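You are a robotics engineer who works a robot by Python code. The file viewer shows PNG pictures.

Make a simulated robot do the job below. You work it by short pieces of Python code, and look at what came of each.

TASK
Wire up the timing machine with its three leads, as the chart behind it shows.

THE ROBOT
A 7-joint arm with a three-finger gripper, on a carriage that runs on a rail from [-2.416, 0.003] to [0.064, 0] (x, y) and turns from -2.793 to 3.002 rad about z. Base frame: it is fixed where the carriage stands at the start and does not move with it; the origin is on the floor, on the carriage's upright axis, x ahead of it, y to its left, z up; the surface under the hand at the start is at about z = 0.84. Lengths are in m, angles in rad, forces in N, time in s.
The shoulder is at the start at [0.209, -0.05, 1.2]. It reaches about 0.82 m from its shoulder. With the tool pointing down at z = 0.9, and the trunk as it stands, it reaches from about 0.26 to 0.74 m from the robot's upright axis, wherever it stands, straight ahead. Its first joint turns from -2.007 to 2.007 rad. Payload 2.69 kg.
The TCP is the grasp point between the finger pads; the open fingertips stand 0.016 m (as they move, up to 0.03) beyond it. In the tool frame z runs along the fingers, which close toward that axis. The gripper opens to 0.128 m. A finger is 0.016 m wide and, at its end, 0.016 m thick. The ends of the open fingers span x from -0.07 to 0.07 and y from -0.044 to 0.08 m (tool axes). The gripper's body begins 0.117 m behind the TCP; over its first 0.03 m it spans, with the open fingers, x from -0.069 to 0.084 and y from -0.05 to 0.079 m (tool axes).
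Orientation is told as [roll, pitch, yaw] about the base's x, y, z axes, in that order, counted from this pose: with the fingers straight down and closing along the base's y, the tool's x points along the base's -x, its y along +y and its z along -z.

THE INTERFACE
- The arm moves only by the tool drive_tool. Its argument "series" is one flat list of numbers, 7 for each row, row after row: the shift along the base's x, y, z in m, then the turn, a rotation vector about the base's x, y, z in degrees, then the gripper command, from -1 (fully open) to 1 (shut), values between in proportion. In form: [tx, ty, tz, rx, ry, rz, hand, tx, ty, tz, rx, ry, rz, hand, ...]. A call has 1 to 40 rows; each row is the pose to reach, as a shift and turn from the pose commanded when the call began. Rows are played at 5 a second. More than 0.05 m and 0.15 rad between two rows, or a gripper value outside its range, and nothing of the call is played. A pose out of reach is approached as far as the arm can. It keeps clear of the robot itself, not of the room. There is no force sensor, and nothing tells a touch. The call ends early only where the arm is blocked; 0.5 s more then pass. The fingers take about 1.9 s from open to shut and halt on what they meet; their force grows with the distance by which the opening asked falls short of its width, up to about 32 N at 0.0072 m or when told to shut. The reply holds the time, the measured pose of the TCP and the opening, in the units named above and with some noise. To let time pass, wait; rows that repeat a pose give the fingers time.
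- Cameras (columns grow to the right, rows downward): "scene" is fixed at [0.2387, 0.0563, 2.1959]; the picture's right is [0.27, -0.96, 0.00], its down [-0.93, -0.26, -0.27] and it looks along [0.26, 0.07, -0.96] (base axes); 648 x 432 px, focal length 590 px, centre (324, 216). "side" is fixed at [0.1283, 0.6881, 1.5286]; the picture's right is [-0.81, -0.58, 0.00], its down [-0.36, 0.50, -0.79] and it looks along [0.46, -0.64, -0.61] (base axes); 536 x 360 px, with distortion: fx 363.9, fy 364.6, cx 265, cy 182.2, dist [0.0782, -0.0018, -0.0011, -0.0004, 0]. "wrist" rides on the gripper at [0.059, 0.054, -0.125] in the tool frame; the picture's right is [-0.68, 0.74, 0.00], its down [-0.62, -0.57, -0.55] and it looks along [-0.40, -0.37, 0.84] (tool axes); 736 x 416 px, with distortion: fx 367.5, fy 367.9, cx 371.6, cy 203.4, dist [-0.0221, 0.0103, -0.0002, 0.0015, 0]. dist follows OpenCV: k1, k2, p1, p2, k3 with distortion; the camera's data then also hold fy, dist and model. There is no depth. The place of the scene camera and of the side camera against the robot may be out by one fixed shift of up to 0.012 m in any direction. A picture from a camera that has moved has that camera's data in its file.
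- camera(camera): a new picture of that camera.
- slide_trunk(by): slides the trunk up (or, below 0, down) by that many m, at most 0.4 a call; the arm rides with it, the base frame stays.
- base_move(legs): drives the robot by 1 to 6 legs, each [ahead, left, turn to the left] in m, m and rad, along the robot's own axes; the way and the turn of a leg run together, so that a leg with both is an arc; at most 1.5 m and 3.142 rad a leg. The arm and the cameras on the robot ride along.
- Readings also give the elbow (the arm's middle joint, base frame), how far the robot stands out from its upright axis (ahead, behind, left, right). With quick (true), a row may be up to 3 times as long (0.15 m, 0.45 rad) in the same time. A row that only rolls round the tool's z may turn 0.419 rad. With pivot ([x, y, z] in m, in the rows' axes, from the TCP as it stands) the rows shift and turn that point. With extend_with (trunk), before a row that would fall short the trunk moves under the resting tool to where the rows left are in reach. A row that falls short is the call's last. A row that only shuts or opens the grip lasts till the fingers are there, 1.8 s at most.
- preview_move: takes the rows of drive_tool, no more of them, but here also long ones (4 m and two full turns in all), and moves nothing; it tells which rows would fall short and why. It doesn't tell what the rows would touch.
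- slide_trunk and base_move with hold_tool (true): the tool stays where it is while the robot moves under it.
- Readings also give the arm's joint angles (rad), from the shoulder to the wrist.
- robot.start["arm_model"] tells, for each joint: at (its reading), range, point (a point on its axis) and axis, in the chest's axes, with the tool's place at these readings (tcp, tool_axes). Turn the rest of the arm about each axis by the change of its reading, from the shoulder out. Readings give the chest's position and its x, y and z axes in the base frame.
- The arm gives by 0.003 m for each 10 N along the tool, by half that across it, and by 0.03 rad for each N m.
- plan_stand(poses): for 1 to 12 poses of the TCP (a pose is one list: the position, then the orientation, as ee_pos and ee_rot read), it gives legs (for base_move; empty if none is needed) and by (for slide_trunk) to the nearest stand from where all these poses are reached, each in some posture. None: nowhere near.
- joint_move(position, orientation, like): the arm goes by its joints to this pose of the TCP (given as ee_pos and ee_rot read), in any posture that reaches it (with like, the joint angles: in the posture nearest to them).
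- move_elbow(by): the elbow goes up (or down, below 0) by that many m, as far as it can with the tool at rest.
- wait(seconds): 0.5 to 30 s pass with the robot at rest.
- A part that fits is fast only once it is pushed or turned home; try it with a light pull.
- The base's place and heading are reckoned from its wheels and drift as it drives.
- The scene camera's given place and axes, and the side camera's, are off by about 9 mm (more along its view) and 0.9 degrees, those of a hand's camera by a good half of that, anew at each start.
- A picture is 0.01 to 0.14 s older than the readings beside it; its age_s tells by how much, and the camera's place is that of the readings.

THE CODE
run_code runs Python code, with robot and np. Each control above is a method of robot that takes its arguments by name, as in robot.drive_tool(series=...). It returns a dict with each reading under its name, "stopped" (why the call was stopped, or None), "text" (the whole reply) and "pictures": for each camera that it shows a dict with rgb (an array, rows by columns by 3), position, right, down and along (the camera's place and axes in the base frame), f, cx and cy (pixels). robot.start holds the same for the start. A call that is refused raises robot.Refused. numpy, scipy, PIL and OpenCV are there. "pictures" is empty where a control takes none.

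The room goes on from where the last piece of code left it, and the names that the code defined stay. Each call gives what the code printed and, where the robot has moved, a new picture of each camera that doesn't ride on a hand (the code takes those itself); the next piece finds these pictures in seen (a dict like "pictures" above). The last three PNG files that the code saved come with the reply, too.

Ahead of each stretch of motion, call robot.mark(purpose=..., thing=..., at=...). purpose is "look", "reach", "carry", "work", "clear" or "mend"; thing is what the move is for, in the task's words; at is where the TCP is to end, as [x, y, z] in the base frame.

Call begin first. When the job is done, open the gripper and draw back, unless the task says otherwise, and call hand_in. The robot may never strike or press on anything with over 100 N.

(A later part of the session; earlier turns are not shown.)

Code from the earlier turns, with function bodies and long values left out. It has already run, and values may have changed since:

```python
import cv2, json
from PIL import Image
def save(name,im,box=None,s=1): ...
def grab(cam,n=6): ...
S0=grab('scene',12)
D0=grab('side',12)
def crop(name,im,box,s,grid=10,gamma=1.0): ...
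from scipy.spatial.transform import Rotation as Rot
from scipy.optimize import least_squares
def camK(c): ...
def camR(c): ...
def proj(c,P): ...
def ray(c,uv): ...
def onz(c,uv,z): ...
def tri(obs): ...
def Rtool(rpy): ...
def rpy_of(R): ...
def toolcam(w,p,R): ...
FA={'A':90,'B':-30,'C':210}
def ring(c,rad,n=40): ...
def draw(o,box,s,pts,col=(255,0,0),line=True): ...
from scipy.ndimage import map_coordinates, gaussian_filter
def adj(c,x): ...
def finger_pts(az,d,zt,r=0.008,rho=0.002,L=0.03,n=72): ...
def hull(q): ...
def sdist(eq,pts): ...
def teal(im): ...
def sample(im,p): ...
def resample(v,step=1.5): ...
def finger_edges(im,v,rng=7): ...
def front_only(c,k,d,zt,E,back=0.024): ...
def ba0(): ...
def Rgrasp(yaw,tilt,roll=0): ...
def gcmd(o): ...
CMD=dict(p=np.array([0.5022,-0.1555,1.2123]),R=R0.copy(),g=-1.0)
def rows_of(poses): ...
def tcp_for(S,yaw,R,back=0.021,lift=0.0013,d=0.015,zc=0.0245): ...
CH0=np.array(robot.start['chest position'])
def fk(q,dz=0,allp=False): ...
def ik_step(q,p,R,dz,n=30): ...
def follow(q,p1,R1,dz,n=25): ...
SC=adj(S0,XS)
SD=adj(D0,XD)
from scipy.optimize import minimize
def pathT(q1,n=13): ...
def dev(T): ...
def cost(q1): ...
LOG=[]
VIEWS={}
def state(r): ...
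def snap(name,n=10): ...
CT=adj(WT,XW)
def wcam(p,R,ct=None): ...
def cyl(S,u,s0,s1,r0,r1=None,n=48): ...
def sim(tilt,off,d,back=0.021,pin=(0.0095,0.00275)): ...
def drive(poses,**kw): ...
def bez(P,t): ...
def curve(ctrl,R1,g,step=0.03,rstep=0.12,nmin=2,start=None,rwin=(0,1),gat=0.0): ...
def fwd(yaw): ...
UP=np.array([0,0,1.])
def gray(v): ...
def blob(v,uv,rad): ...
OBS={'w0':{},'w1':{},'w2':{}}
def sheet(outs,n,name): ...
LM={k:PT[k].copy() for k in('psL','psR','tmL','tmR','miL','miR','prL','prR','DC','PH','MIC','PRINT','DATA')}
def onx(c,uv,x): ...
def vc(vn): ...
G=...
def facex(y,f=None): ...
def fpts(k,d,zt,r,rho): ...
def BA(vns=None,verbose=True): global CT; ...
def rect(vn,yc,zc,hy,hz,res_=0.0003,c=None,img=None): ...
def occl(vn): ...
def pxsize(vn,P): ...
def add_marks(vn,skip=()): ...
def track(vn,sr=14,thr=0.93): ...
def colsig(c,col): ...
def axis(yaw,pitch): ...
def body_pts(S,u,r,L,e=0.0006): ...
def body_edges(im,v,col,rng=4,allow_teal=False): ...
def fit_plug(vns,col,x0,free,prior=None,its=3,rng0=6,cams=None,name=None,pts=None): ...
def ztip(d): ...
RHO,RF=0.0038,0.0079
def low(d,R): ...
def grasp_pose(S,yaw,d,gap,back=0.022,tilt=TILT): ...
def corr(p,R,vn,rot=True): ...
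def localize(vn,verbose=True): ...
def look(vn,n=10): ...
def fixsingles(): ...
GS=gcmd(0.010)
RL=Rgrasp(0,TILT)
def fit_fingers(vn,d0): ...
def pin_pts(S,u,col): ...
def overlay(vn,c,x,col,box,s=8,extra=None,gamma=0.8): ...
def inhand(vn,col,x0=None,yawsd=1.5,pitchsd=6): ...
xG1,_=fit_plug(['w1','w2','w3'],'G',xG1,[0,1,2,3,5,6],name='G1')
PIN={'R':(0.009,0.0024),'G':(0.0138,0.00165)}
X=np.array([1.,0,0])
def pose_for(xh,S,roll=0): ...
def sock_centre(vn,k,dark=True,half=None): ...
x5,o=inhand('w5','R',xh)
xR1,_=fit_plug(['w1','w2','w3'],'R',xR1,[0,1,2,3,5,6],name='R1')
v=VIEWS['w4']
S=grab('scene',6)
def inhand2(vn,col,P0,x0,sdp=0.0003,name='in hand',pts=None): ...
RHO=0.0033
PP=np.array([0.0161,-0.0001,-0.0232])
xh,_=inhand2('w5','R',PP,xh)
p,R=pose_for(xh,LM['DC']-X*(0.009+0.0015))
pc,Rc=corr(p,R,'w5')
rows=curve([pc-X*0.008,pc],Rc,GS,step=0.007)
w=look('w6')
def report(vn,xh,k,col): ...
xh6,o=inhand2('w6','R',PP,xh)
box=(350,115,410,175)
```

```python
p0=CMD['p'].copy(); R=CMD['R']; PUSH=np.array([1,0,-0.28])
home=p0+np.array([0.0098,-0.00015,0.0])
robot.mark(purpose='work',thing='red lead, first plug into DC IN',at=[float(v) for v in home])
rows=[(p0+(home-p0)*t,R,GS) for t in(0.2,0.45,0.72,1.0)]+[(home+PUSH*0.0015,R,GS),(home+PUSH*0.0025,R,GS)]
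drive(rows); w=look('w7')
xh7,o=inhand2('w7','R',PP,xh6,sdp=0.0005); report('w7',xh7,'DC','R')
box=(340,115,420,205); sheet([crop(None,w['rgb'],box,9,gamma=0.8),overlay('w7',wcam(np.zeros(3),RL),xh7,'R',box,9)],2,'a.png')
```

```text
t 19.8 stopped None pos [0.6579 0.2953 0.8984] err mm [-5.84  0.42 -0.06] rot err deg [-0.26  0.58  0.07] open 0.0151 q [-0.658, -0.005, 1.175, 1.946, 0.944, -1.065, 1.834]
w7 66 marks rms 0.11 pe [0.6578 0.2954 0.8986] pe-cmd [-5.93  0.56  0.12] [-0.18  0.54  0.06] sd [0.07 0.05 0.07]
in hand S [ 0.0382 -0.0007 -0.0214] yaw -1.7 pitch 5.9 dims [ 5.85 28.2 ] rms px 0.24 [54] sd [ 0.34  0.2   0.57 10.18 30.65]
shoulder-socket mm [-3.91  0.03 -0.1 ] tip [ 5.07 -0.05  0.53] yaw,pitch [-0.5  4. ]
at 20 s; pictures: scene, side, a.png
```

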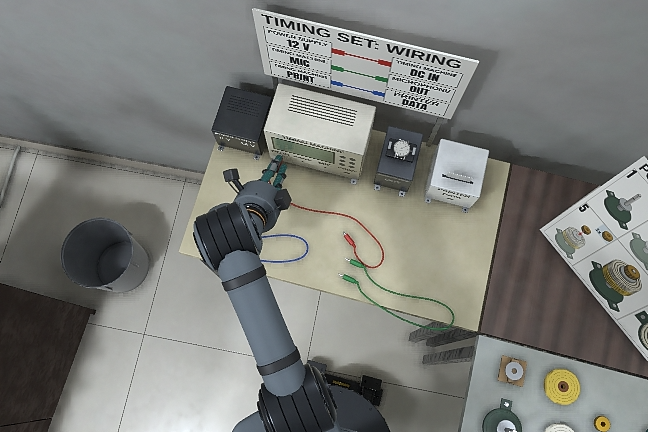

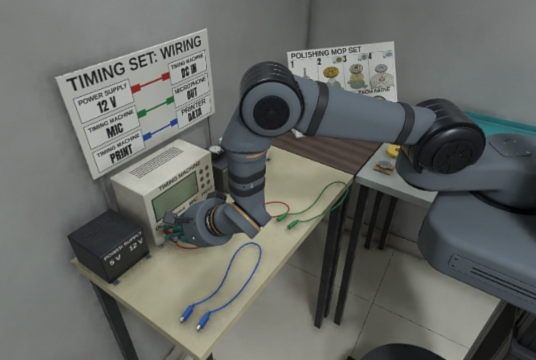

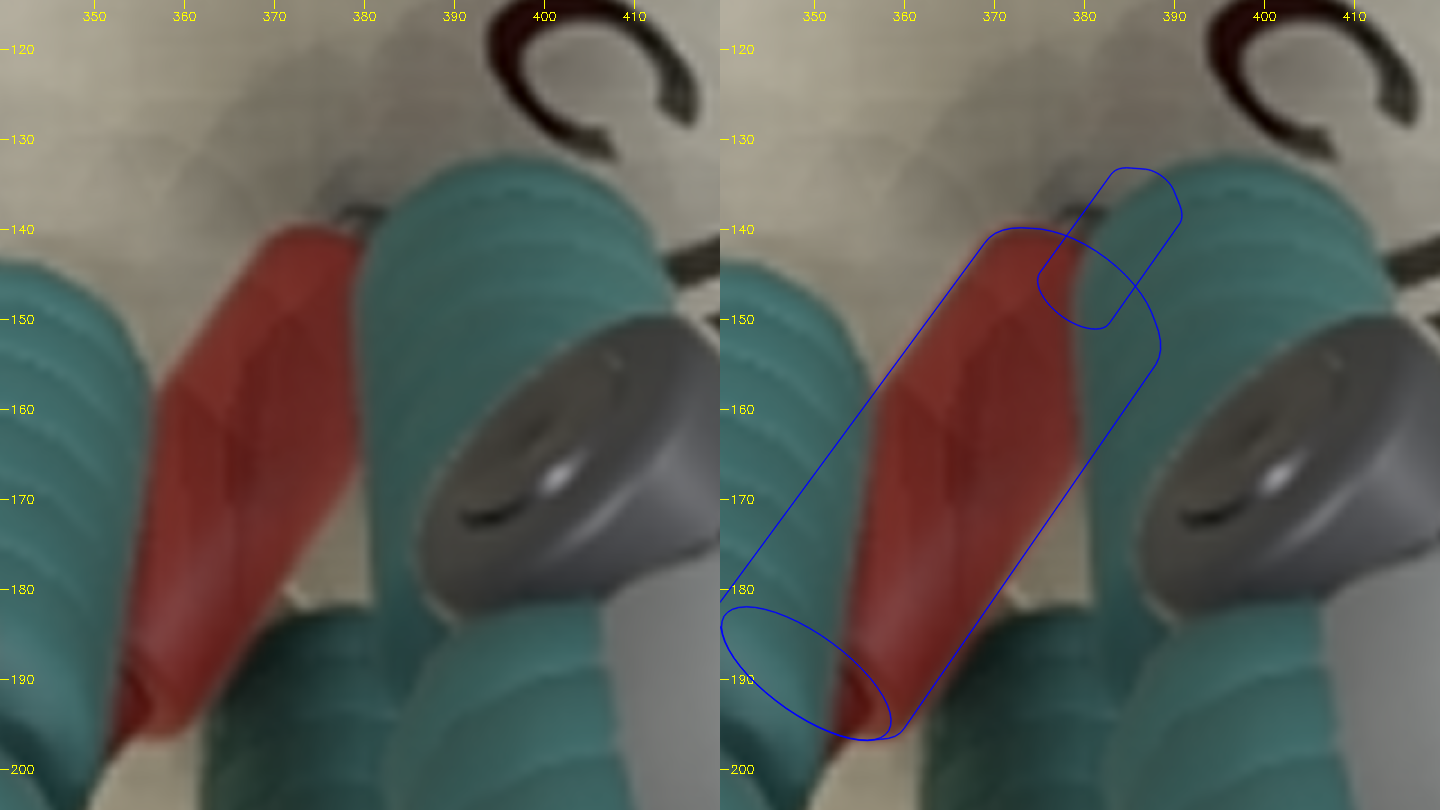

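```python
p0=CMD['p'].copy(); R=CMD['R']
rows=[(p0+np.array([0,-0.0001,0.0008]),R,GS),(p0+np.array([0,-0.0002,0.0015]),R,GS)]
drive(rows); w=look('w8')
def pinch_at(vn,k,P=None):
    v=VIEWS[vn]; Rh=v['Re']@RL.T; q=(v['pe']+Rh@(PP if P is None else P)-LM[k])*1e3; print('pinch-socket mm',np.round(q,2)); return q
for n in('w6','w7','w8'): pinch_at(n,'DC')
xh8,o=inhand2('w8','R',PP,xh7,sdp=0.0005); report('w8',xh8,'DC','R')
box=(340,115,420,205); sheet([crop(None,w['rgb'],box,9,gamma=0.8),overlay('w8',wcam(np.zeros(3),RL),xh8,'R',box,9)],2,'a.png')
```

```text
t 20.2 stopped None pos [0.658  0.2953 0.8984] err mm [-5.74  0.62 -1.56] rot err deg [-0.09  0.64  0.13] open 0.0151 q [-0.658, -0.005, 1.173, 1.948, 0.942, -1.063, 1.834]
w8 65 marks rms 0.13 pe [0.6578 0.2954 0.8986] pe-cmd [-5.91  0.74 -1.37] [-0.16  0.61  0.09] sd [0.07 0.05 0.07]
pinch-socket mm [-31.93  -0.26   0.06]
pinch-socket mm [-26.04   0.14  -1.19]
pinch-socket mm [-26.05   0.13  -1.19]
in hand S [ 0.0382 -0.0006 -0.0213] yaw -1.7 pitch 6.0 dims [ 5.85 28.2 ] rms px 0.26 [54] sd [ 0.34  0.2   0.57 10.22 30.7 ]
shoulder-socket mm [-3.93  0.03 -0.1 ] tip [ 5.04 -0.05  0.54] yaw,pitch [-0.5  4. ]
at 20 s; pictures: scene, side, a.png
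```

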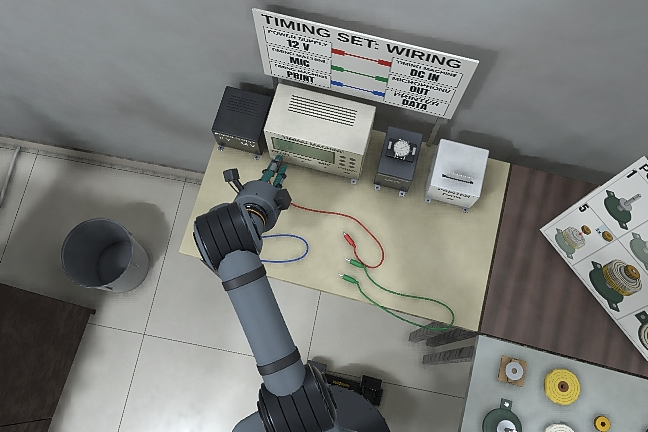

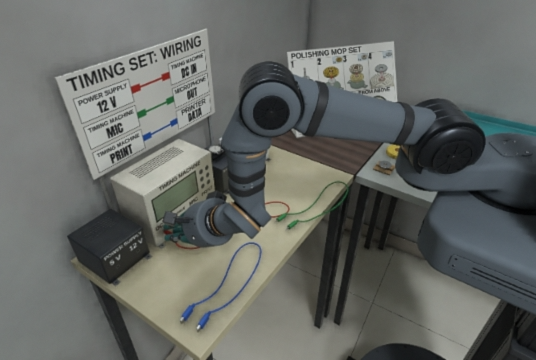

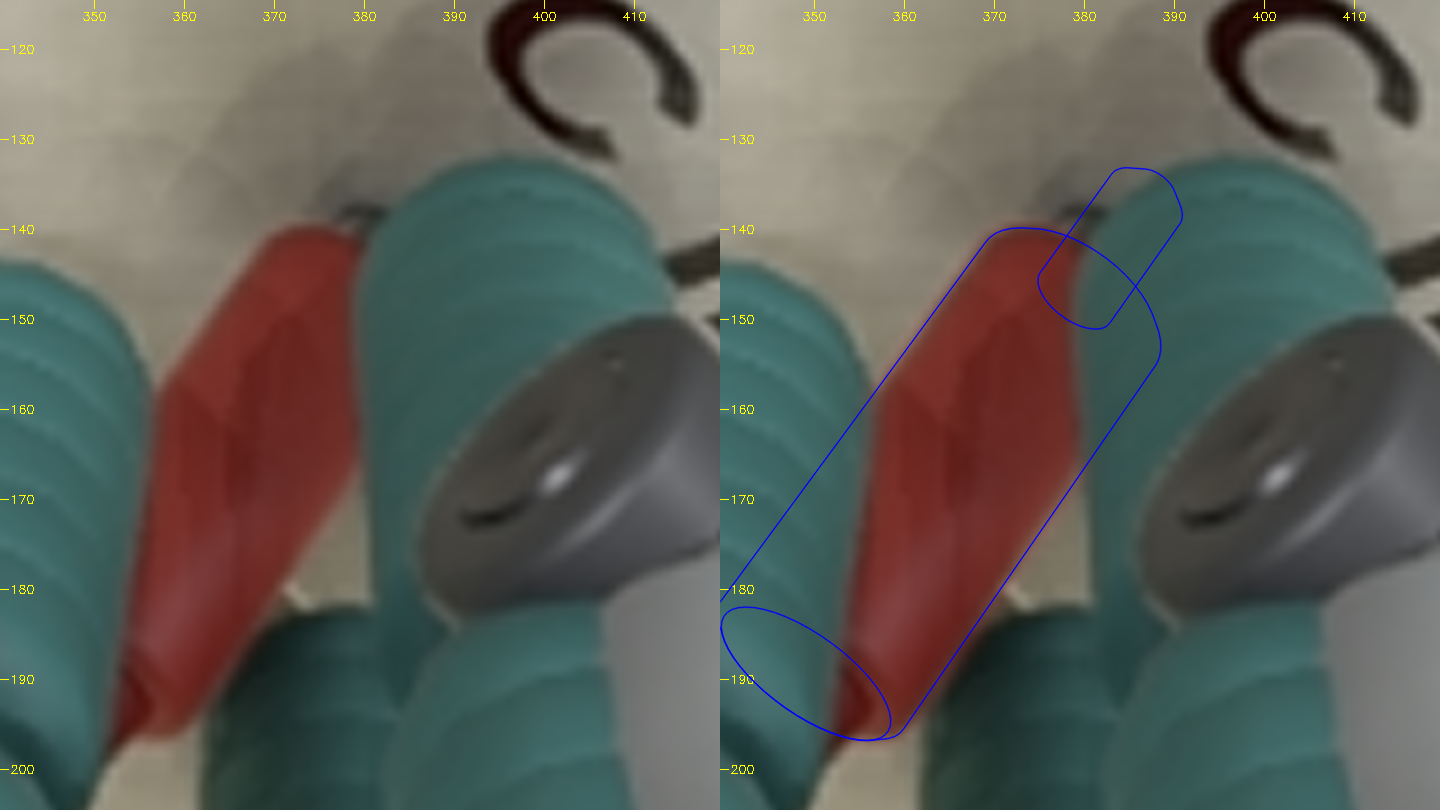

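```python
for n in('w2','w3','w4','w5','w6','w7','w8'):
    v=VIEWS[n]; q=np.array(v['read']['joint angles']); p,R=fk(q,v['read']['chest position'][2]-CH0[2])
    print(n,'fk-cmd',np.round((p-v['cmd'][0])*1e3,1),np.round(np.degrees(Rot.from_matrix(R@v['cmd'][1].T).as_rotvec()),2),'pe-fk',np.round((v['pe']-p)*1e3,1),np.round(np.degrees(Rot.from_matrix(v['Re']@R.T).as_rotvec()),2),v['read']['chest position'],v['read']['robot x, y, heading'])
w=look('w8b',20); print(w['age_s'])
a,b=VIEWS['w7']['rgb'],w['rgb']; d=(a/a.mean()-b/b.mean()).mean(2)
Image.fromarray(np.clip(128+d*600,0,255).astype(np.uint8)).resize((1472,832)).save('d.png')
D=grab('side',12); crop('b.png',D['rgb'],(150,195,230,260),12,gamma=0.7)
S=grab('scene',12); crop('c.png',S['rgb'],(245,140,305,200),14,gamma=0.8)
```

```text
w2 fk-cmd [-0.8  0.4  0.3] [-0.17  0.24 -0.19] pe-fk [0.8 0.8 0.3] [-0.06 -0.06  0.11] [-0.0008, -0.0004, 1.2199] [0.0003, -0.0005, -0.002]
w3 fk-cmd [-1.   1.   0.3] [0.04 0.24 0.22] pe-fk [1.2 0.1 0.1] [-0.05 -0.07 -0.06] [-0.0009, -0.0001, 1.2199] [0.0003, -0.0005, -0.002]
w4 fk-cmd [-1.2  0.1  0. ] [0.24 0.13 0.09] pe-fk [0.8 0.6 0.7] [ 0.   -0.1   0.04] [-0.0013, -0.0001, 1.2199] [0.0003, -0.0005, -0.002]
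w5 fk-cmd [-1.3 -1.   0.6] [0.13 0.17 0.01] pe-fk [1.  1.  0.2] [0.05 0.01 0.09] [-0.001, -0.0, 1.2199] [0.0003, -0.0005, -0.002]
w6 fk-cmd [-0.4 -0.8  0.4] [-0.19 -0.05 -0.01] pe-fk [0.7 0.7 0.2] [0.09 0.1  0.06] [-0.001, -0.0002, 1.2199] [0.0003, -0.0005, -0.002]
w7 fk-cmd [-5.6  0.3  0. ] [-0.21  0.54  0.06] pe-fk [-0.3  0.2  0.1] [0.03 0.01 0.  ] [-0.002, -0.0006, 1.2206] [0.0002, -0.0005, -0.002]
w8 fk-cmd [-6.   0.8 -1.4] [-0.18  0.63  0.12] pe-fk [ 0.1 -0.  -0. ] [ 0.02 -0.02 -0.03] [-0.0018, -0.0005, 1.2205] [0.0003, -0.0005, -0.002]
w8b 65 marks rms 0.13 pe [0.6578 0.2954 0.8986] pe-cmd [-5.91  0.74 -1.37] [-0.16  0.61  0.09] sd [0.07 0.05 0.07]
0.036
at 20 s; pictures: d.png, b.png, c.png
```

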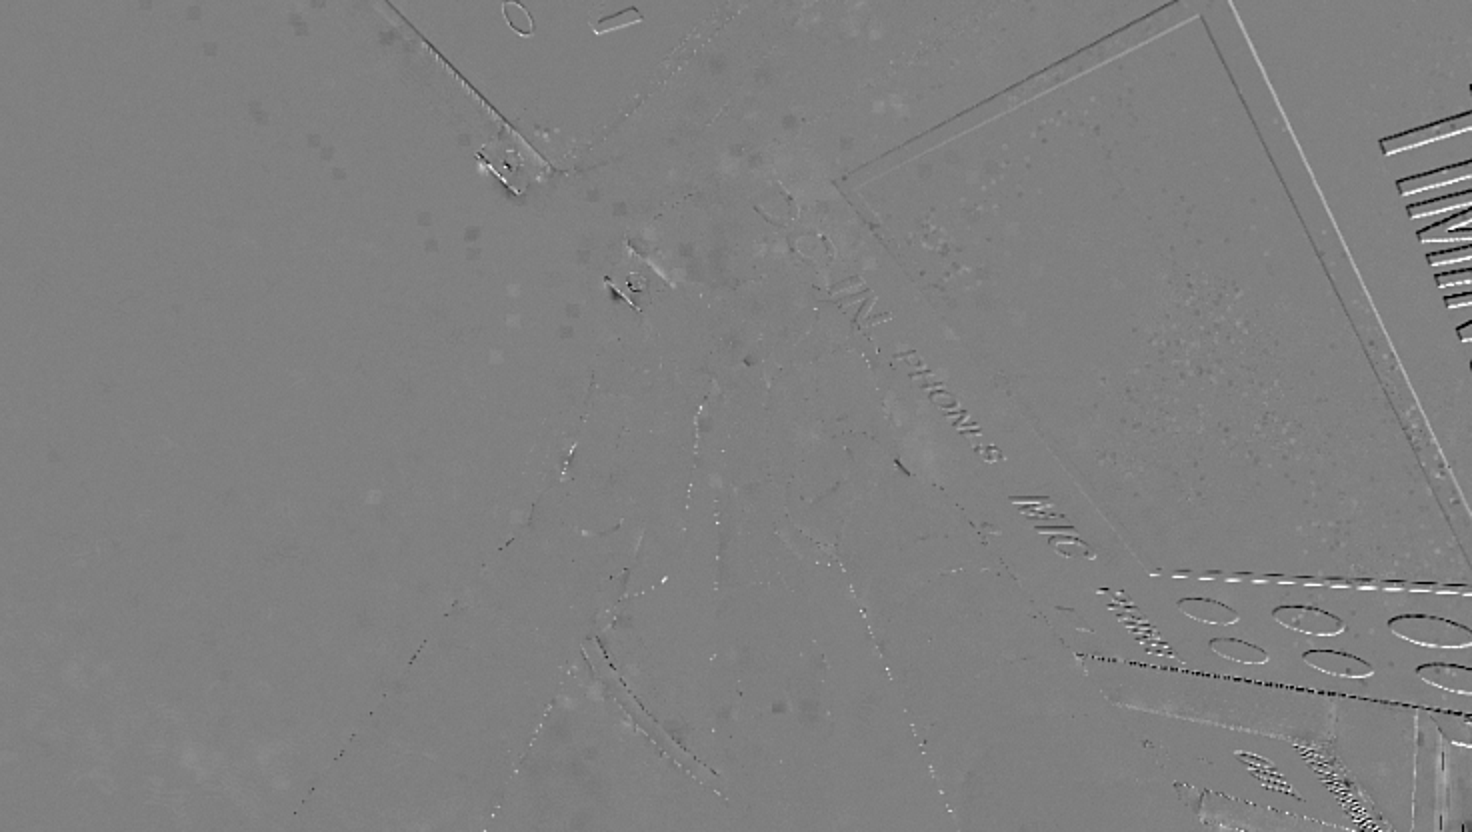

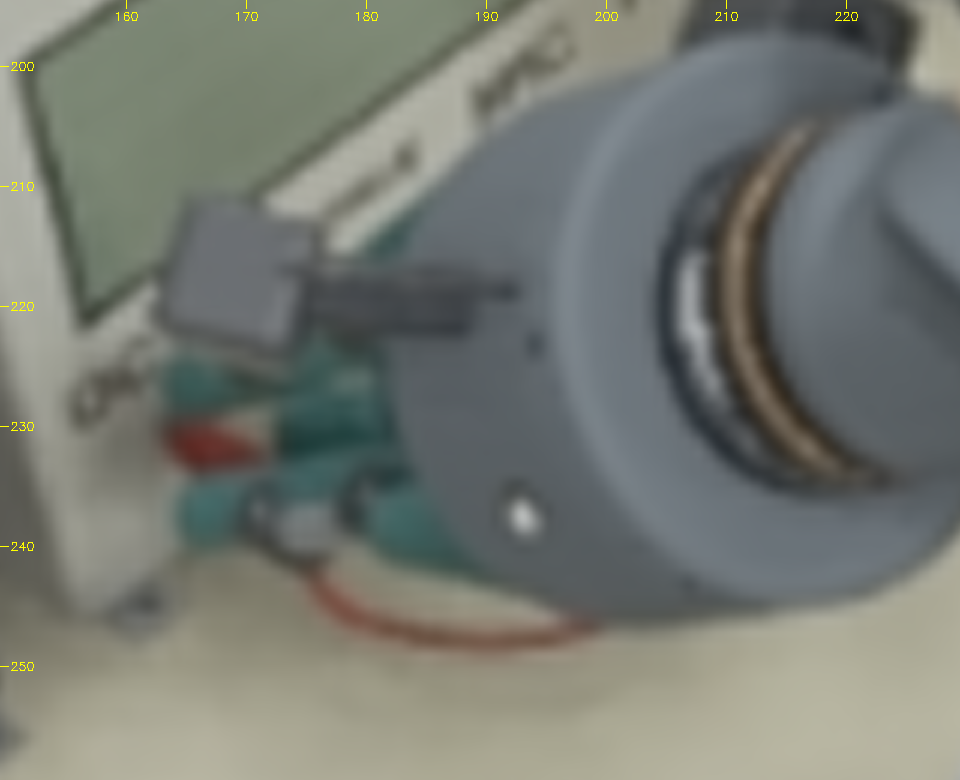

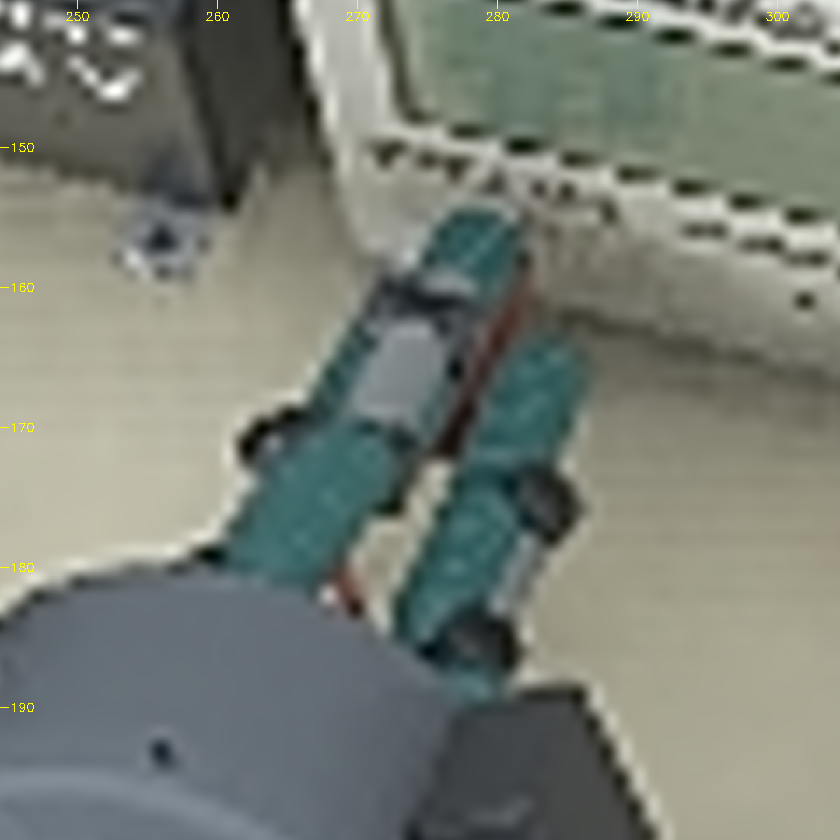

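```python
p6=VIEWS['w6']['cmd'][0]; R=CMD['R']; p0=CMD['p'].copy(); pn=p6+np.array([0.0063,0.0001,0.0])
robot.mark(purpose='mend',thing='red lead, first plug cocked in DC IN',at=[float(v) for v in pn])
drive([(p0+(pn-p0)*t,R,GS) for t in(0.5,1.0)]); w=look('w9')
pinch_at('w9','DC'); xh9,o=inhand2('w9','R',PP,xh7,sdp=0.0005); report('w9',xh9,'DC','R'); print(LOG[-1]['chest position'])
box=(340,115,420,205); sheet([crop(None,w['rgb'],box,9,gamma=0.8),overlay('w9',wcam(np.zeros(3),RL),xh9,'R',box,9)],2,'a.png')
```

```text
t 20.8 stopped None pos [0.6588 0.2943 0.9006] err mm [ 1.06 -0.83  1.44] rot err deg [-0.08  0.29 -0.04] open 0.0151 q [-0.66, -0.005, 1.173, 1.955, 0.948, -1.075, 1.843]
w9 65 marks rms 0.09 pe [0.6579 0.2953 0.8996] pe-cmd [0.12 0.18 0.44] [-0.14  0.33  0.02] sd [0.07 0.05 0.07]
pinch-socket mm [-25.9    0.01  -0.11]
in hand S [ 0.0382 -0.0005 -0.0222] yaw -1.3 pitch 3.6 dims [ 5.85 28.2 ] rms px 0.25 [51] sd [ 0.3   0.18  0.52  8.84 26.55]
shoulder-socket mm [-3.81 -0.02  0.19] tip [ 5.19 -0.05  0.49] yaw,pitch [-0.2  1.9]
[0.0003, 0.001, 1.2189]
at 21 s; pictures: scene, side, a.png
```

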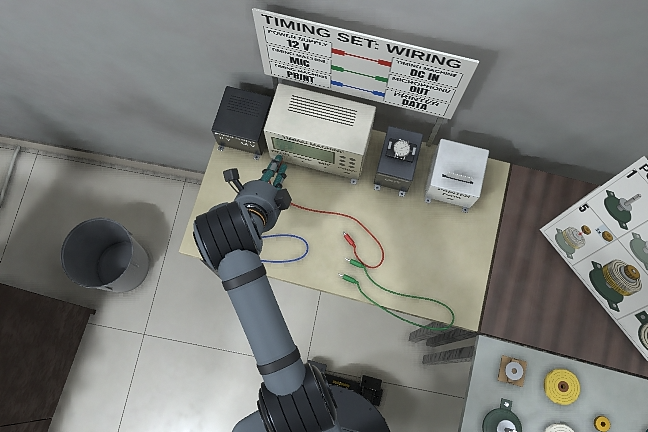

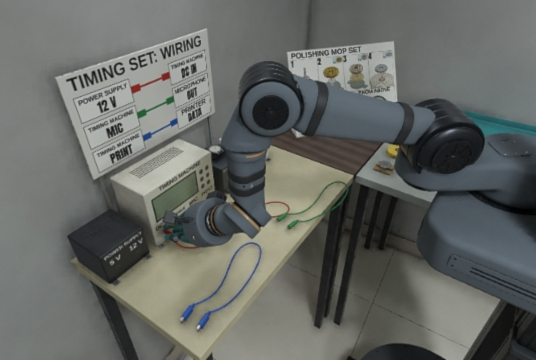

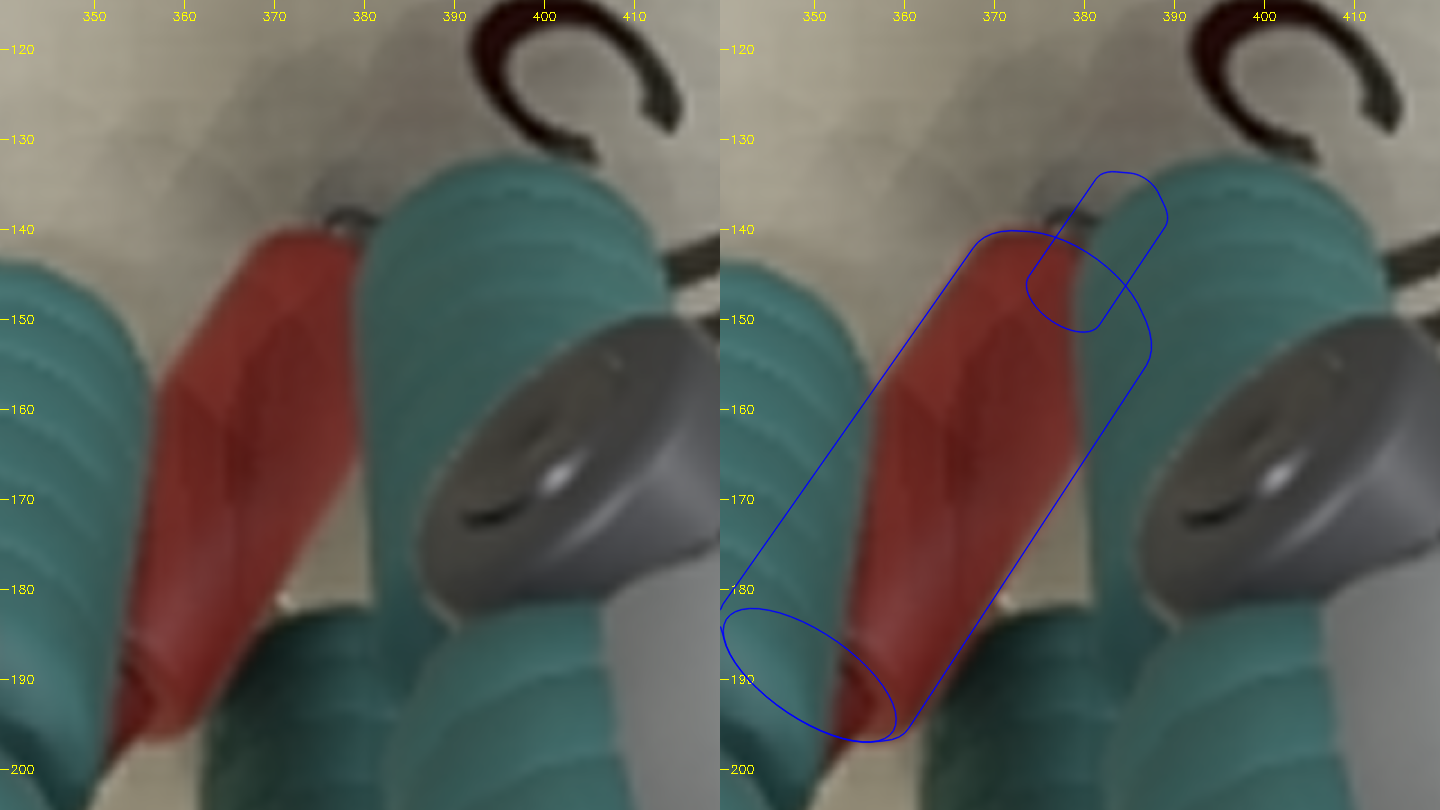

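```python
def Jac(q,pt=None):
    pp,RR,pts,ax=fk(q,0,True); pt=pp if pt is None else pp+(RR@RL.T)@pt
    return np.vstack([np.cross(ax,pt-pts).T,ax.T])
q6=np.array(VIEWS['w6']['read']['joint angles']); p6f,R6f=fk(q6); c6=VIEWS['w6']['cmd']
for n in('w7','w8','w9'):
    v=VIEWS[n]; qc,_=ik_step(q6,p6f+v['cmd'][0]-c6[0],R6f,0); print(n,'dq',np.round(np.array(v['read']['joint angles'])-qc,4),v['read']['chest position'],v['read']['chest axes'],v['read']['elbow'],v['read']['trunk travel left (down, up)'])
J=Jac(q6,PP); print('tau for -x',-J[0]); print('tau for +y',J[1]); print('tau for +z',J[2])
print([ (l['chest position'],l['time']) for l in LOG])
```

```text
w7 dq [-0.004  -0.003  -0.0057  0.0133  0.0011  0.0049  0.0038] [-0.002, -0.0006, 1.2206] [[1.0, 0.0001, 0.0013], [-0.0001, 1.0, 0.0], [-0.0013, 0.0, 1.0]] [0.4027, 0.2672, 1.2976] [-0.837, 0.153]
w8 dq [-0.0042 -0.0031 -0.0025  0.0113 -0.0007  0.0057  0.0051] [-0.0018, -0.0005, 1.2205] [[1.0, 0.0, 0.0011], [0.0, 1.0, -0.0001], [-0.0011, 0.0001, 1.0]] [0.406, 0.2654, 1.3] [-0.837, 0.153]
w9 dq [ 0.0005 -0.0005 -0.0026 -0.0008 -0.0011  0.0123 -0.0062] [0.0003, 0.001, 1.2189] [[1.0, -0.0002, 0.0002], [0.0002, 1.0, -0.0001], [-0.0002, 0.0001, 1.0]] [0.4028, 0.2685, 1.2976] [-0.837, 0.153]
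tau for -x [-0.2944 -0.1973  0.2687  0.3304 -0.0044  0.1553  0.0002]
tau for +y [-0.6076 -0.4842 -0.2146 -0.2639 -0.2427 -0.0777  0.0098]
tau for +z [ 0.      0.     -0.5015 -0.2231  0.0016 -0.1991 -0.0001]
[([-0.001, -0.0001, 1.2199], 3.4), ([-0.0008, -0.0004, 1.2199], 5.6), ([-0.0009, -0.0001, 1.2199], 7.1), ([-0.0013, -0.0001, 1.2199], 13.0), ([-0.001, -0.0, 1.2199], 16.9), ([-0.001, -0.0002, 1.2199], 18.3), ([-0.002, -0.0006, 1.2206], 19.8), ([-0.0018, -0.0005, 1.2205], 20.2), ([0.0003, 0.001, 1.2189], 20.8)]
at 21 s; pictures: none, as the robot has not moved
```

```python
p0=CMD['p'].copy(); R=CMD['R']; pn=p0+np.array([0.003,-0.0005,0.0019])
robot.mark(purpose='work',thing='red lead, first plug into DC IN',at=[float(v) for v in home])
drive([(p0+(pn-p0)*t,R,GS) for t in(0.5,1.0)]); w=look('w10')
pinch_at('w10','DC'); xh10,o=inhand2('w10','R',PP,xh9,sdp=0.0005); report('w10',xh10,'DC','R'); print(LOG[-1]['chest position'],LOG[-1]['chest axes'])
box=(340,115,420,205); sheet([crop(None,w['rgb'],box,7,gamma=0.8),overlay('w10',wcam(np.zeros(3),RL),xh10,'R',box,7)],2,'a.png')
```

```text
t 21.6 stopped None pos [0.6575 0.2957 0.9015] err mm [-3.24  1.07  0.44] rot err deg [-0.08  0.29  0.07] open 0.0151 q [-0.658, -0.005, 1.166, 1.958, 0.944, -1.072, 1.84]
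w10 66 marks rms 0.08 pe [0.658  0.2952 0.9013] pe-cmd [-2.74  0.57  0.28] [-0.13  0.36  0.1 ] sd [0.07 0.04 0.06]
pinch-socket mm [-25.78  -0.08   1.62]
in hand S [ 0.0382 -0.0006 -0.0236] yaw -1.2 pitch 0.1 dims [ 5.85 28.2 ] rms px 0.27 [52] sd [ 0.3   0.17  0.5   8.23 24.87]
shoulder-socket mm [-3.73 -0.09  0.55] tip [ 5.27 -0.09  0.3 ] yaw,pitch [-0.  -1.6]
[-0.0, 0.0011, 1.219] [[1.0, 0.0001, 0.0003], [-0.0001, 1.0, -0.0001], [-0.0003, 0.0001, 1.0]]
at 22 s; pictures: scene, side, a.png
```

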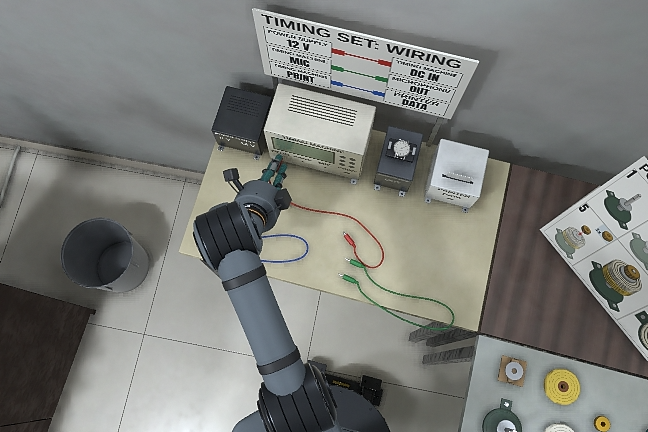

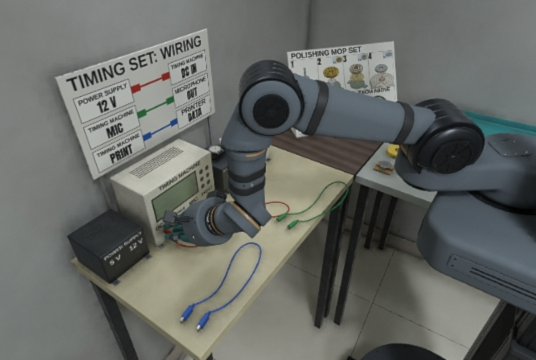

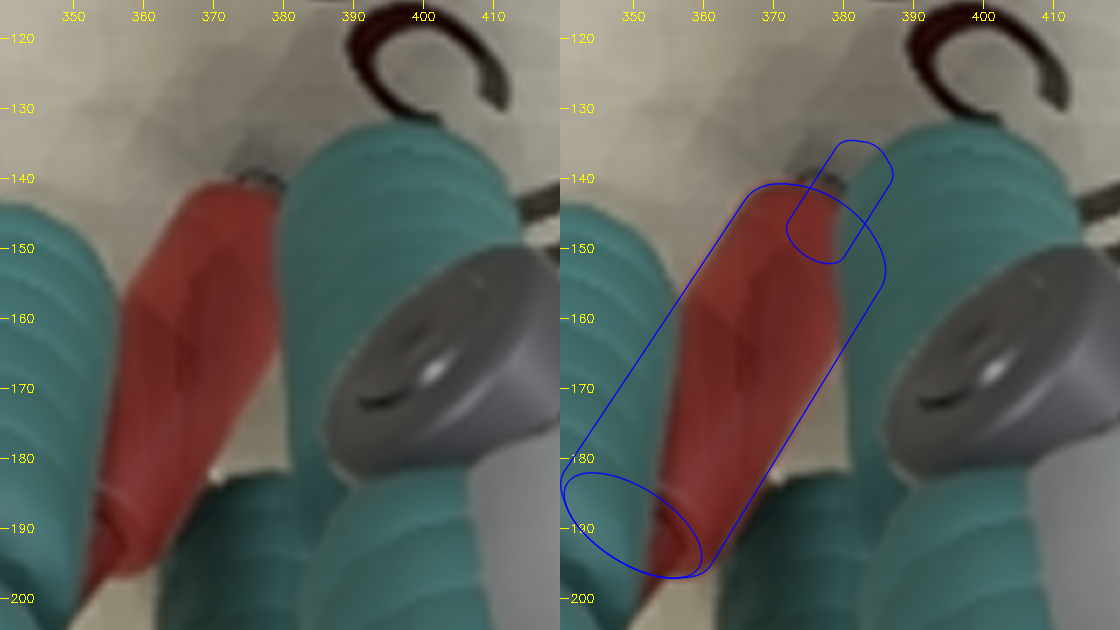

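```python
p0=CMD['p'].copy(); R=CMD['R']; GS=1.0
rows=[(p0+np.array(d)*1e-3,R,GS) for d in([0.3,0,-0.9],[2,-0.15,-0.85],[4,-0.3,-0.75],[6,-0.45,-0.6])]
drive(rows); w=look('w11')
pinch_at('w11','DC'); xh11,o=inhand2('w11','R',PP,xh9,sdp=0.0007); report('w11',xh11,'DC','R'); print(LOG[-1]['chest position'],LOG[-1]['chest axes'])
box=(340,115,420,205); sheet([crop(None,w['rgb'],box,7,gamma=0.8),overlay('w11',wcam(np.zeros(3),RL),xh11,'R',box,7)],2,'a.png')
```

```text
t 27.7 stopped None pos [0.6606 0.2942 0.9009] err mm [-6.14  0.02  0.44] rot err deg [0.03 0.47 0.13] open 0.0144 q [-0.653, -0.005, 1.168, 1.944, 0.935, -1.059, 1.829]
w11 65 marks rms 0.13 pe [0.6613 0.2951 0.9012] pe-cmd [-5.48  0.96  0.73] [-0.01  0.42  0.18] sd [0.07 0.05 0.06]
pinch-socket mm [-22.54  -0.07   1.45]
in hand S [ 0.0382 -0.0006 -0.0233] yaw -1.2 pitch 1.5 dims [ 5.85 28.2 ] rms px 0.24 [55] sd [ 0.4   0.2   0.56  9.54 26.57]
shoulder-socket mm [-0.4  -0.06  0.63] tip [ 8.6  -0.06  0.59] yaw,pitch [ 0.1 -0.3]
[-0.0016, 0.0014, 1.219] [[1.0, 0.0, 0.001], [0.0, 1.0, 0.0], [-0.001, 0.0, 1.0]]
at 28 s; pictures: scene, side, a.png
```

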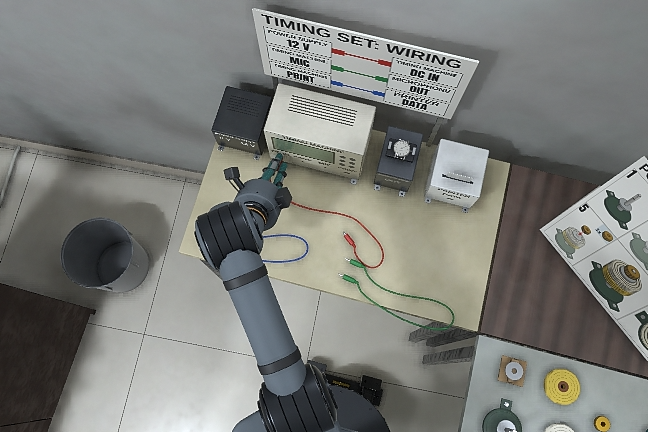

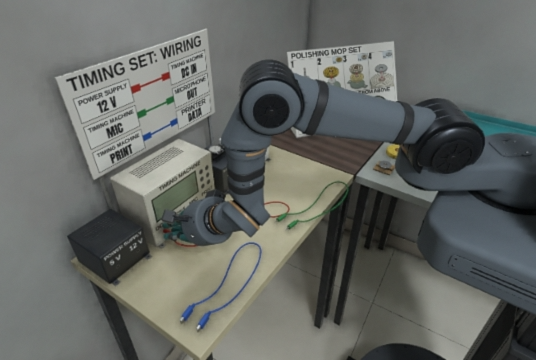

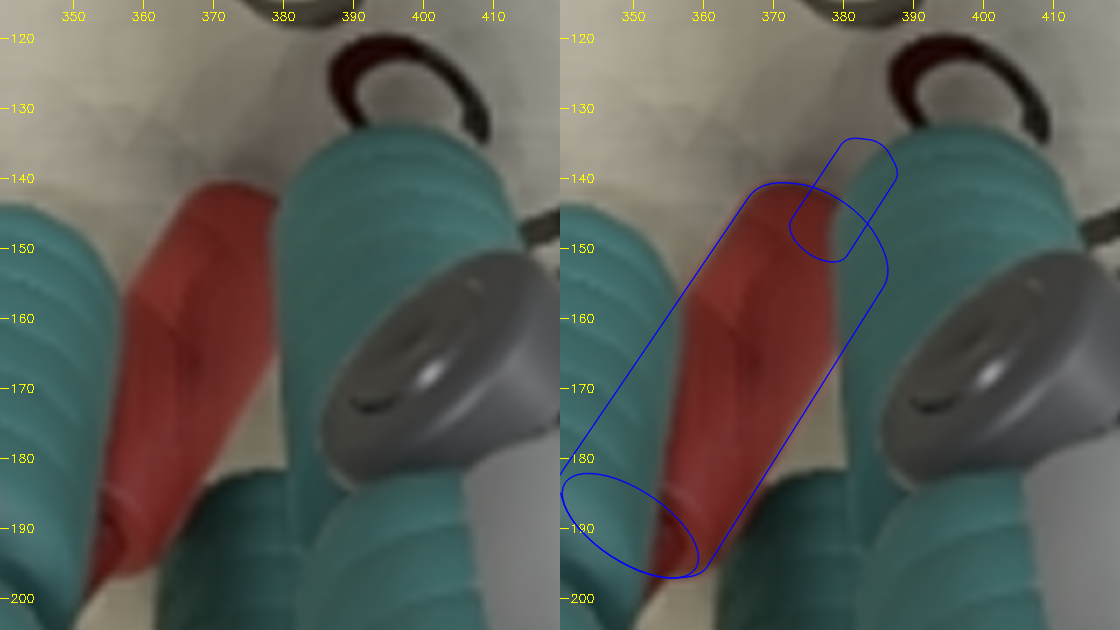

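```python
p0=CMD['p'].copy(); R=CMD['R']; pn=p0+np.array([-0.0057,0.0006,0.0])
robot.mark(purpose='work',thing='red lead, first plug: light pull',at=[float(v) for v in pn])
drive([(p0+(pn-p0)*0.6,R,GS),(pn,R,GS),(pn-X*0.0018,R,GS)]); w=look('w12')
pinch_at('w12','DC'); xh12,o=inhand2('w12','R',PP,xh11,sdp=0.0007); report('w12',xh12,'DC','R')
box=(340,115,420,205); sheet([crop(None,w['rgb'],box,7,gamma=0.8),overlay('w12',wcam(np.zeros(3),RL),xh12,'R',box,7)],2,'a.png')
```

```text
t 29.0 stopped None pos [0.6605 0.2942 0.9005] err mm [ 1.26 -0.58  0.04] rot err deg [ 0.1  -0.28  0.19] open 0.0144 q [-0.656, -0.005, 1.173, 1.953, 0.941, -1.086, 1.85]
w12 65 marks rms 0.11 pe [0.661  0.2951 0.9007] pe-cmd [1.78 0.29 0.24] [ 0.1  -0.26  0.18] sd [0.07 0.04 0.06]
pinch-socket mm [-22.5   -0.09   1.15]
in hand S [ 0.0382 -0.0006 -0.0233] yaw -1.2 pitch 1.7 dims [ 5.85 28.2 ] rms px 0.25 [54] sd [ 0.4   0.2   0.57  9.78 27.88]
shoulder-socket mm [-0.37 -0.09  0.64] tip [ 8.62 -0.09  0.74] yaw,pitch [0.  0.6]
at 30 s; pictures: scene, side, a.png
```

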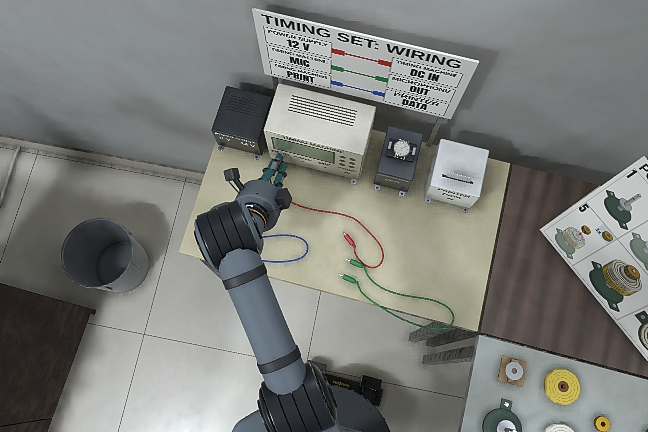

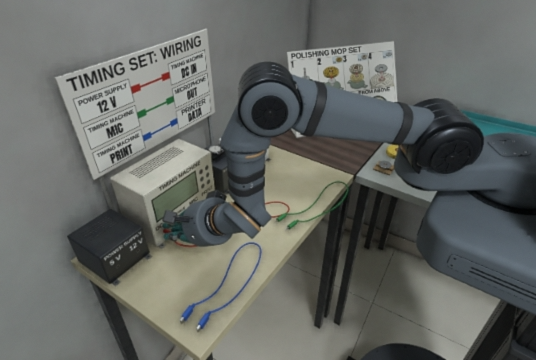

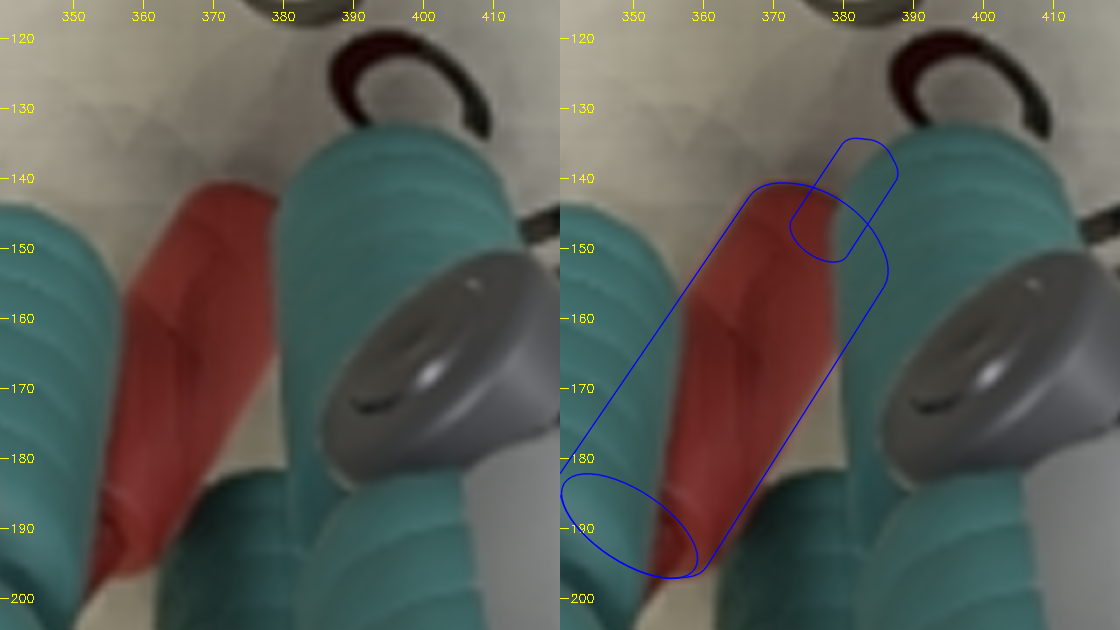

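```python
def fixedcams():
    global SC,SD
    SC=adj(S0,G['XS']); SD=adj(D0,G['XD'])
fixedcams(); ZP=0.8463
def topview(cam,img,x0,x1,y0,y1,s=2500,z=ZP,name=None,gamma=1.0):
    "picture redrawn on the table's plane: up = +x, left = +y"
    xs=np.arange(x1,x0,-1/s); ys=np.arange(y1,y0,-1/s); Y,Xx=np.meshgrid(ys,xs)
    q=proj(cam,np.stack([Xx.ravel(),Y.ravel(),np.full(Y.size,z)],1)).astype(np.float32).reshape(Y.shape+(2,))
    o=cv2.remap(np.asarray(img,np.float32),q[...,0],q[...,1],cv2.INTER_CUBIC); o=np.ascontiguousarray((255*(np.clip(o,0,255)/255)**gamma).astype(np.uint8))
    st=0.02 if max(x1-x0,y1-y0)<0.3 else 0.05
    for y in np.arange(np.ceil(y0/st)*st,y1,st): u=int((y1-y)*s); cv2.line(o,(u,0),(u,10),(0,0,0)); cv2.putText(o,'%.2f'%y,(u-14,24),0,0.42,(0,0,0))
    for x in np.arange(np.ceil(x0/st)*st,x1,st): u=int((x1-x)*s); cv2.line(o,(0,u),(10,u),(0,0,0)); cv2.putText(o,'%.2f'%x,(12,u+4),0,0.42,(0,0,0))
    if name: Image.fromarray(o).save(name)
    return o
def find_plug(img,cam,col,S,yaw):
    "fit a plug's top outline to the colour in a fixed camera"
    sig=cv2.GaussianBlur(np.clip(colsig(img,col),0,None).astype(np.float32),(0,0),0.5)
    a,b=np.meshgrid(np.linspace(-0.036,0.006,43),np.linspace(-0.011,0.011,23)); a,b=a.ravel(),b.ravel()
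    hw=np.where(a>-0.028,0.006,0.004+(a+0.028)*0.2); T=1/(1+np.exp((abs(b)-hw)/0.001))/(1+np.exp(a/0.001))
    def f(z):
        u=fwd(z[2]); n=np.array([-u[1],u[0],0]); P=np.array([z[0]/1e3,z[1]/1e3,ZP])+a[:,None]*u+b[:,None]*n; q=proj(cam,P)
        return -np.corrcoef(map_coordinates(sig,[q[:,1],q[:,0]],order=1),T)[0,1]
    s=minimize(f,[S[0]*1e3,S[1]*1e3,yaw],method='Nelder-Mead',options=dict(initial_simplex=np.array([S[0]*1e3,S[1]*1e3,yaw])+np.vstack([np.zeros(3),np.diag([3,3,8])])))
    print(col,'S',np.round(s.x[:2],1),'yaw %.1f'%s.x[2],'corr %.2f'%-s.fun); return np.array([s.x[0]/1e3,s.x[1]/1e3,ZP]),s.x[2]
print('check at start:'); find_plug(S0['rgb'],SC,'R',xR1[:2],78); find_plug(S0['rgb'],SC,'G',xG1[:2],80); print(xR1[:4],xG1[:4])
Sn=grab('scene',6); a=onz(SC,(344.7,234),ZP); b=onz(SC,(354.3,245.8),ZP)
S2,yaw2=find_plug(Sn['rgb'],SC,'R',a,np.degrees(np.arctan2(*(a-b)[1::-1])))
topview(SC,Sn['rgb'],0.40,0.72,-0.25,0.48,2000,name='t.png')
```

```text
check at start:
R S [593.6  89.9] yaw 76.8 corr 0.98
G S [501.8  73.2] yaw 80.2 corr 0.98
[0.5932 0.0909 0.8463 1.3612] [0.5016 0.0749 0.8454 1.3999]
R S [559.4  99.5] yaw 51.6 corr 0.98
at 32 s; pictures: t.png
```

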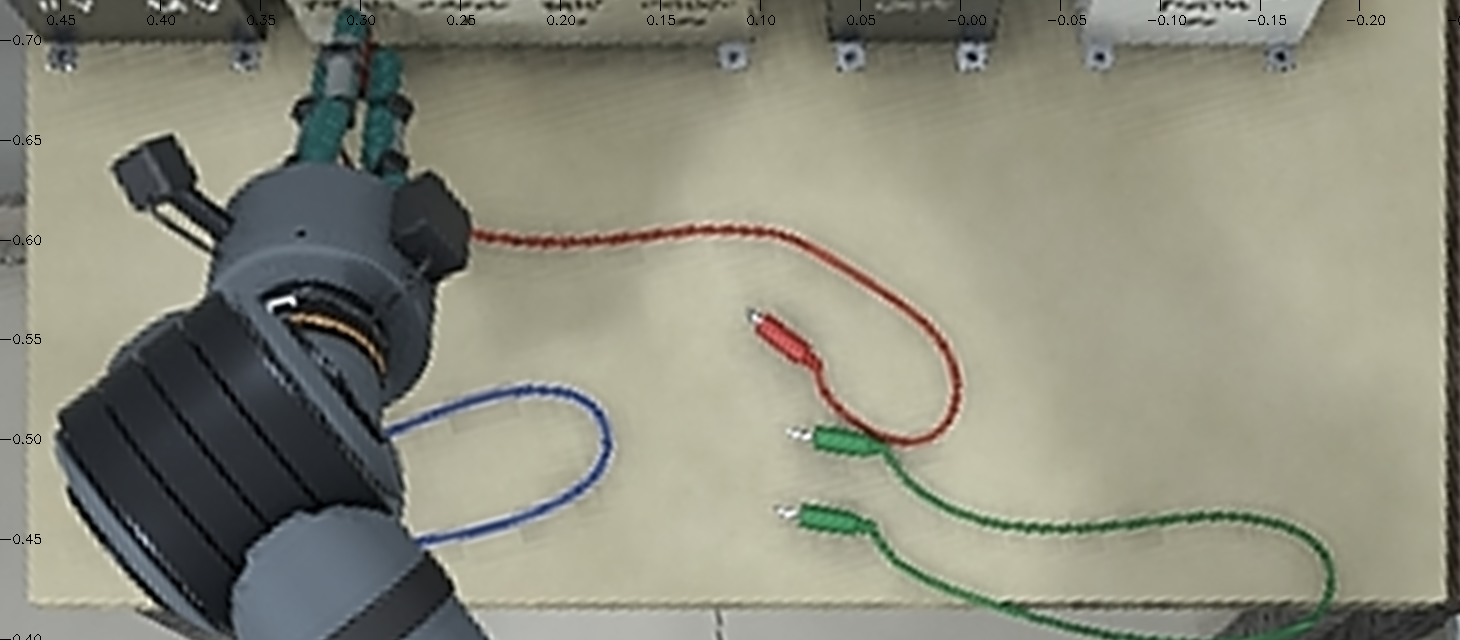

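```python
def knuckle_face(k,rad,z,h):
    a=np.radians(FA[k]); er=np.array([np.cos(a),np.sin(a),0]); et=np.array([-np.sin(a),np.cos(a),0]); sg=np.sign(et@CT['position'])
    return er*rad+et*h*sg+[0,0,z]
for a,b in(((408.5,155),(307,173.5)),((425.5,224.5),(279,249))):
    s=least_squares(lambda z:(proj(CT,[knuckle_face('A',*z),knuckle_face('B',*z)])-[a,b]).ravel(),[0.028,-0.01,0.01],x_scale=[.001]*3); print(s.x,s.fun)
    if a[1]<200: K1=s.x
def hand_pts(d):
    P=[]
    for k in FA:
        a=np.radians(FA[k]); er=np.array([np.cos(a),np.sin(a),0]); et=np.array([-np.sin(a),np.cos(a),0]); zt=ztip(d); t=np.linspace(0,2*np.pi,24)[:,None]
        P.append(fpts(k,d,zt,RF,RHO)[::3])
        for zz in np.linspace(zt-0.03,zt-0.004,6): P.append(ring(er*d+[0,0,zz],RF,24))
        for zz in np.linspace(zt-0.075,zt-0.038,8): P.append(ring(er*(d+0.001)+[0,0,zz],0.009,24))
        c=er*(d+K1[0]-0.02)+[0,0,zt+K1[1]-0.029]
        for h in np.linspace(-1,1,7): P.append(c+et*h*(K1[2]-0.001)+0.0068*(np.cos(t)*er+np.sin(t)*UP))
    return np.vstack(P)
def clear_of(p,R,d,S,yaw):
    Q=p+hand_pts(d)@R.T; u=fwd(yaw); s=np.clip((Q-S)@u,-0.038,0.0); rr=np.where(s>-0.028,0.006,0.004)
    return (np.linalg.norm(Q-S-s[:,None]*u,axis=1)-rr).min()
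SG1,yG1=find_plug(Sn['rgb'],SC,'G',xG1[:2],80); SG1=SG1+[-.0003,.0012,0]; S2=S2+[-.0003,.001,0]
for tilt in(55,52,50):
    for d,gap in((0.02,0.0018),(0.01725,0)):
        p,R=grasp_pose(S2,yaw2,d,gap,tilt=tilt); print(tilt,d,'clear of green mm %.1f'%(1e3*clear_of(p,R,d,SG1,yG1)))
```

```text
[ 0.0267 -0.0125  0.0099] [-0.1286 -0.6585  0.1342  0.6824]
[ 0.0277 -0.0532  0.0094] [-0.038  -0.2218  0.0397  0.2339]
G S [502.2  73.4] yaw 78.3 corr 0.98
55 0.02 clear of green mm 5.7
55 0.01725 clear of green mm 4.9
52 0.02 clear of green mm 7.4
52 0.01725 clear of green mm 6.5
50 0.02 clear of green mm 8.6
50 0.01725 clear of green mm 7.6
at 32 s; pictures: none, as the robot has not moved
```

```python
GO=gcmd(0.024)
def leave_to(S,yaw,thing,via_h=0.05,step=0.03):
    "open at the socket, then one flowing path to the stop above the next plug"
    p0=CMD['p']+X*0.0016; R0_=CMD['R']; pg,Rg=grasp_pose(S,yaw,0.02,0.0018); pl=pg-0.018*fwd(yaw)+0.028*UP
    robot.mark(purpose='clear',thing='plug in its socket',at=[float(v) for v in p0+[-0.02,0,0.02]])
    drive([(p0,R0_,GO),(p0,R0_,GO)])
    robot.mark(purpose='reach',thing=thing,at=[float(v) for v in pg])
    rows=curve([p0+[-0.045,0,0.045],(p0+pl)/2+[-0.02,0,via_h+0.015],pl-0.02*fwd(yaw)+0.04*UP,pl],Rg,GO,step=step,rwin=(0.15,0.92))
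    t=robot.preview_move(series=rows_of(rows))['text']; print(len(rows),t); assert t.startswith('every')
    return drive(rows)
leave_to(S2,yaw2,'red lead, second plug'); w=look('w13'); crop('w.png',w['rgb'],(0,0,736,416),2,grid=50)
```

```text
t 32.8 stopped None pos [0.6592 0.2939 0.9013] err mm [-1.64 -0.88  0.84] rot err deg [0.09 0.12 0.07] open 0.0239 q [-0.656, -0.005, 1.169, 1.953, 0.942, -1.073, 1.841]
15 every row is in reach
t 36.8 stopped None pos [0.5254 0.0567 0.8996] err mm [ 1.04 -0.06 -0.53] rot err deg [ 0.08 -0.28 -0.13] open 0.0243 q [-0.269, 1.037, 1.19, 2.285, -1.122, -1.138, 1.471]
w13 73 marks rms 0.04 pe [0.5249 0.0572 0.8993] pe-cmd [ 0.58  0.46 -0.83] [ 0.1  -0.31 -0.13] sd [0.1  0.17 0.19]
at 37 s; pictures: scene, side, w.png
```

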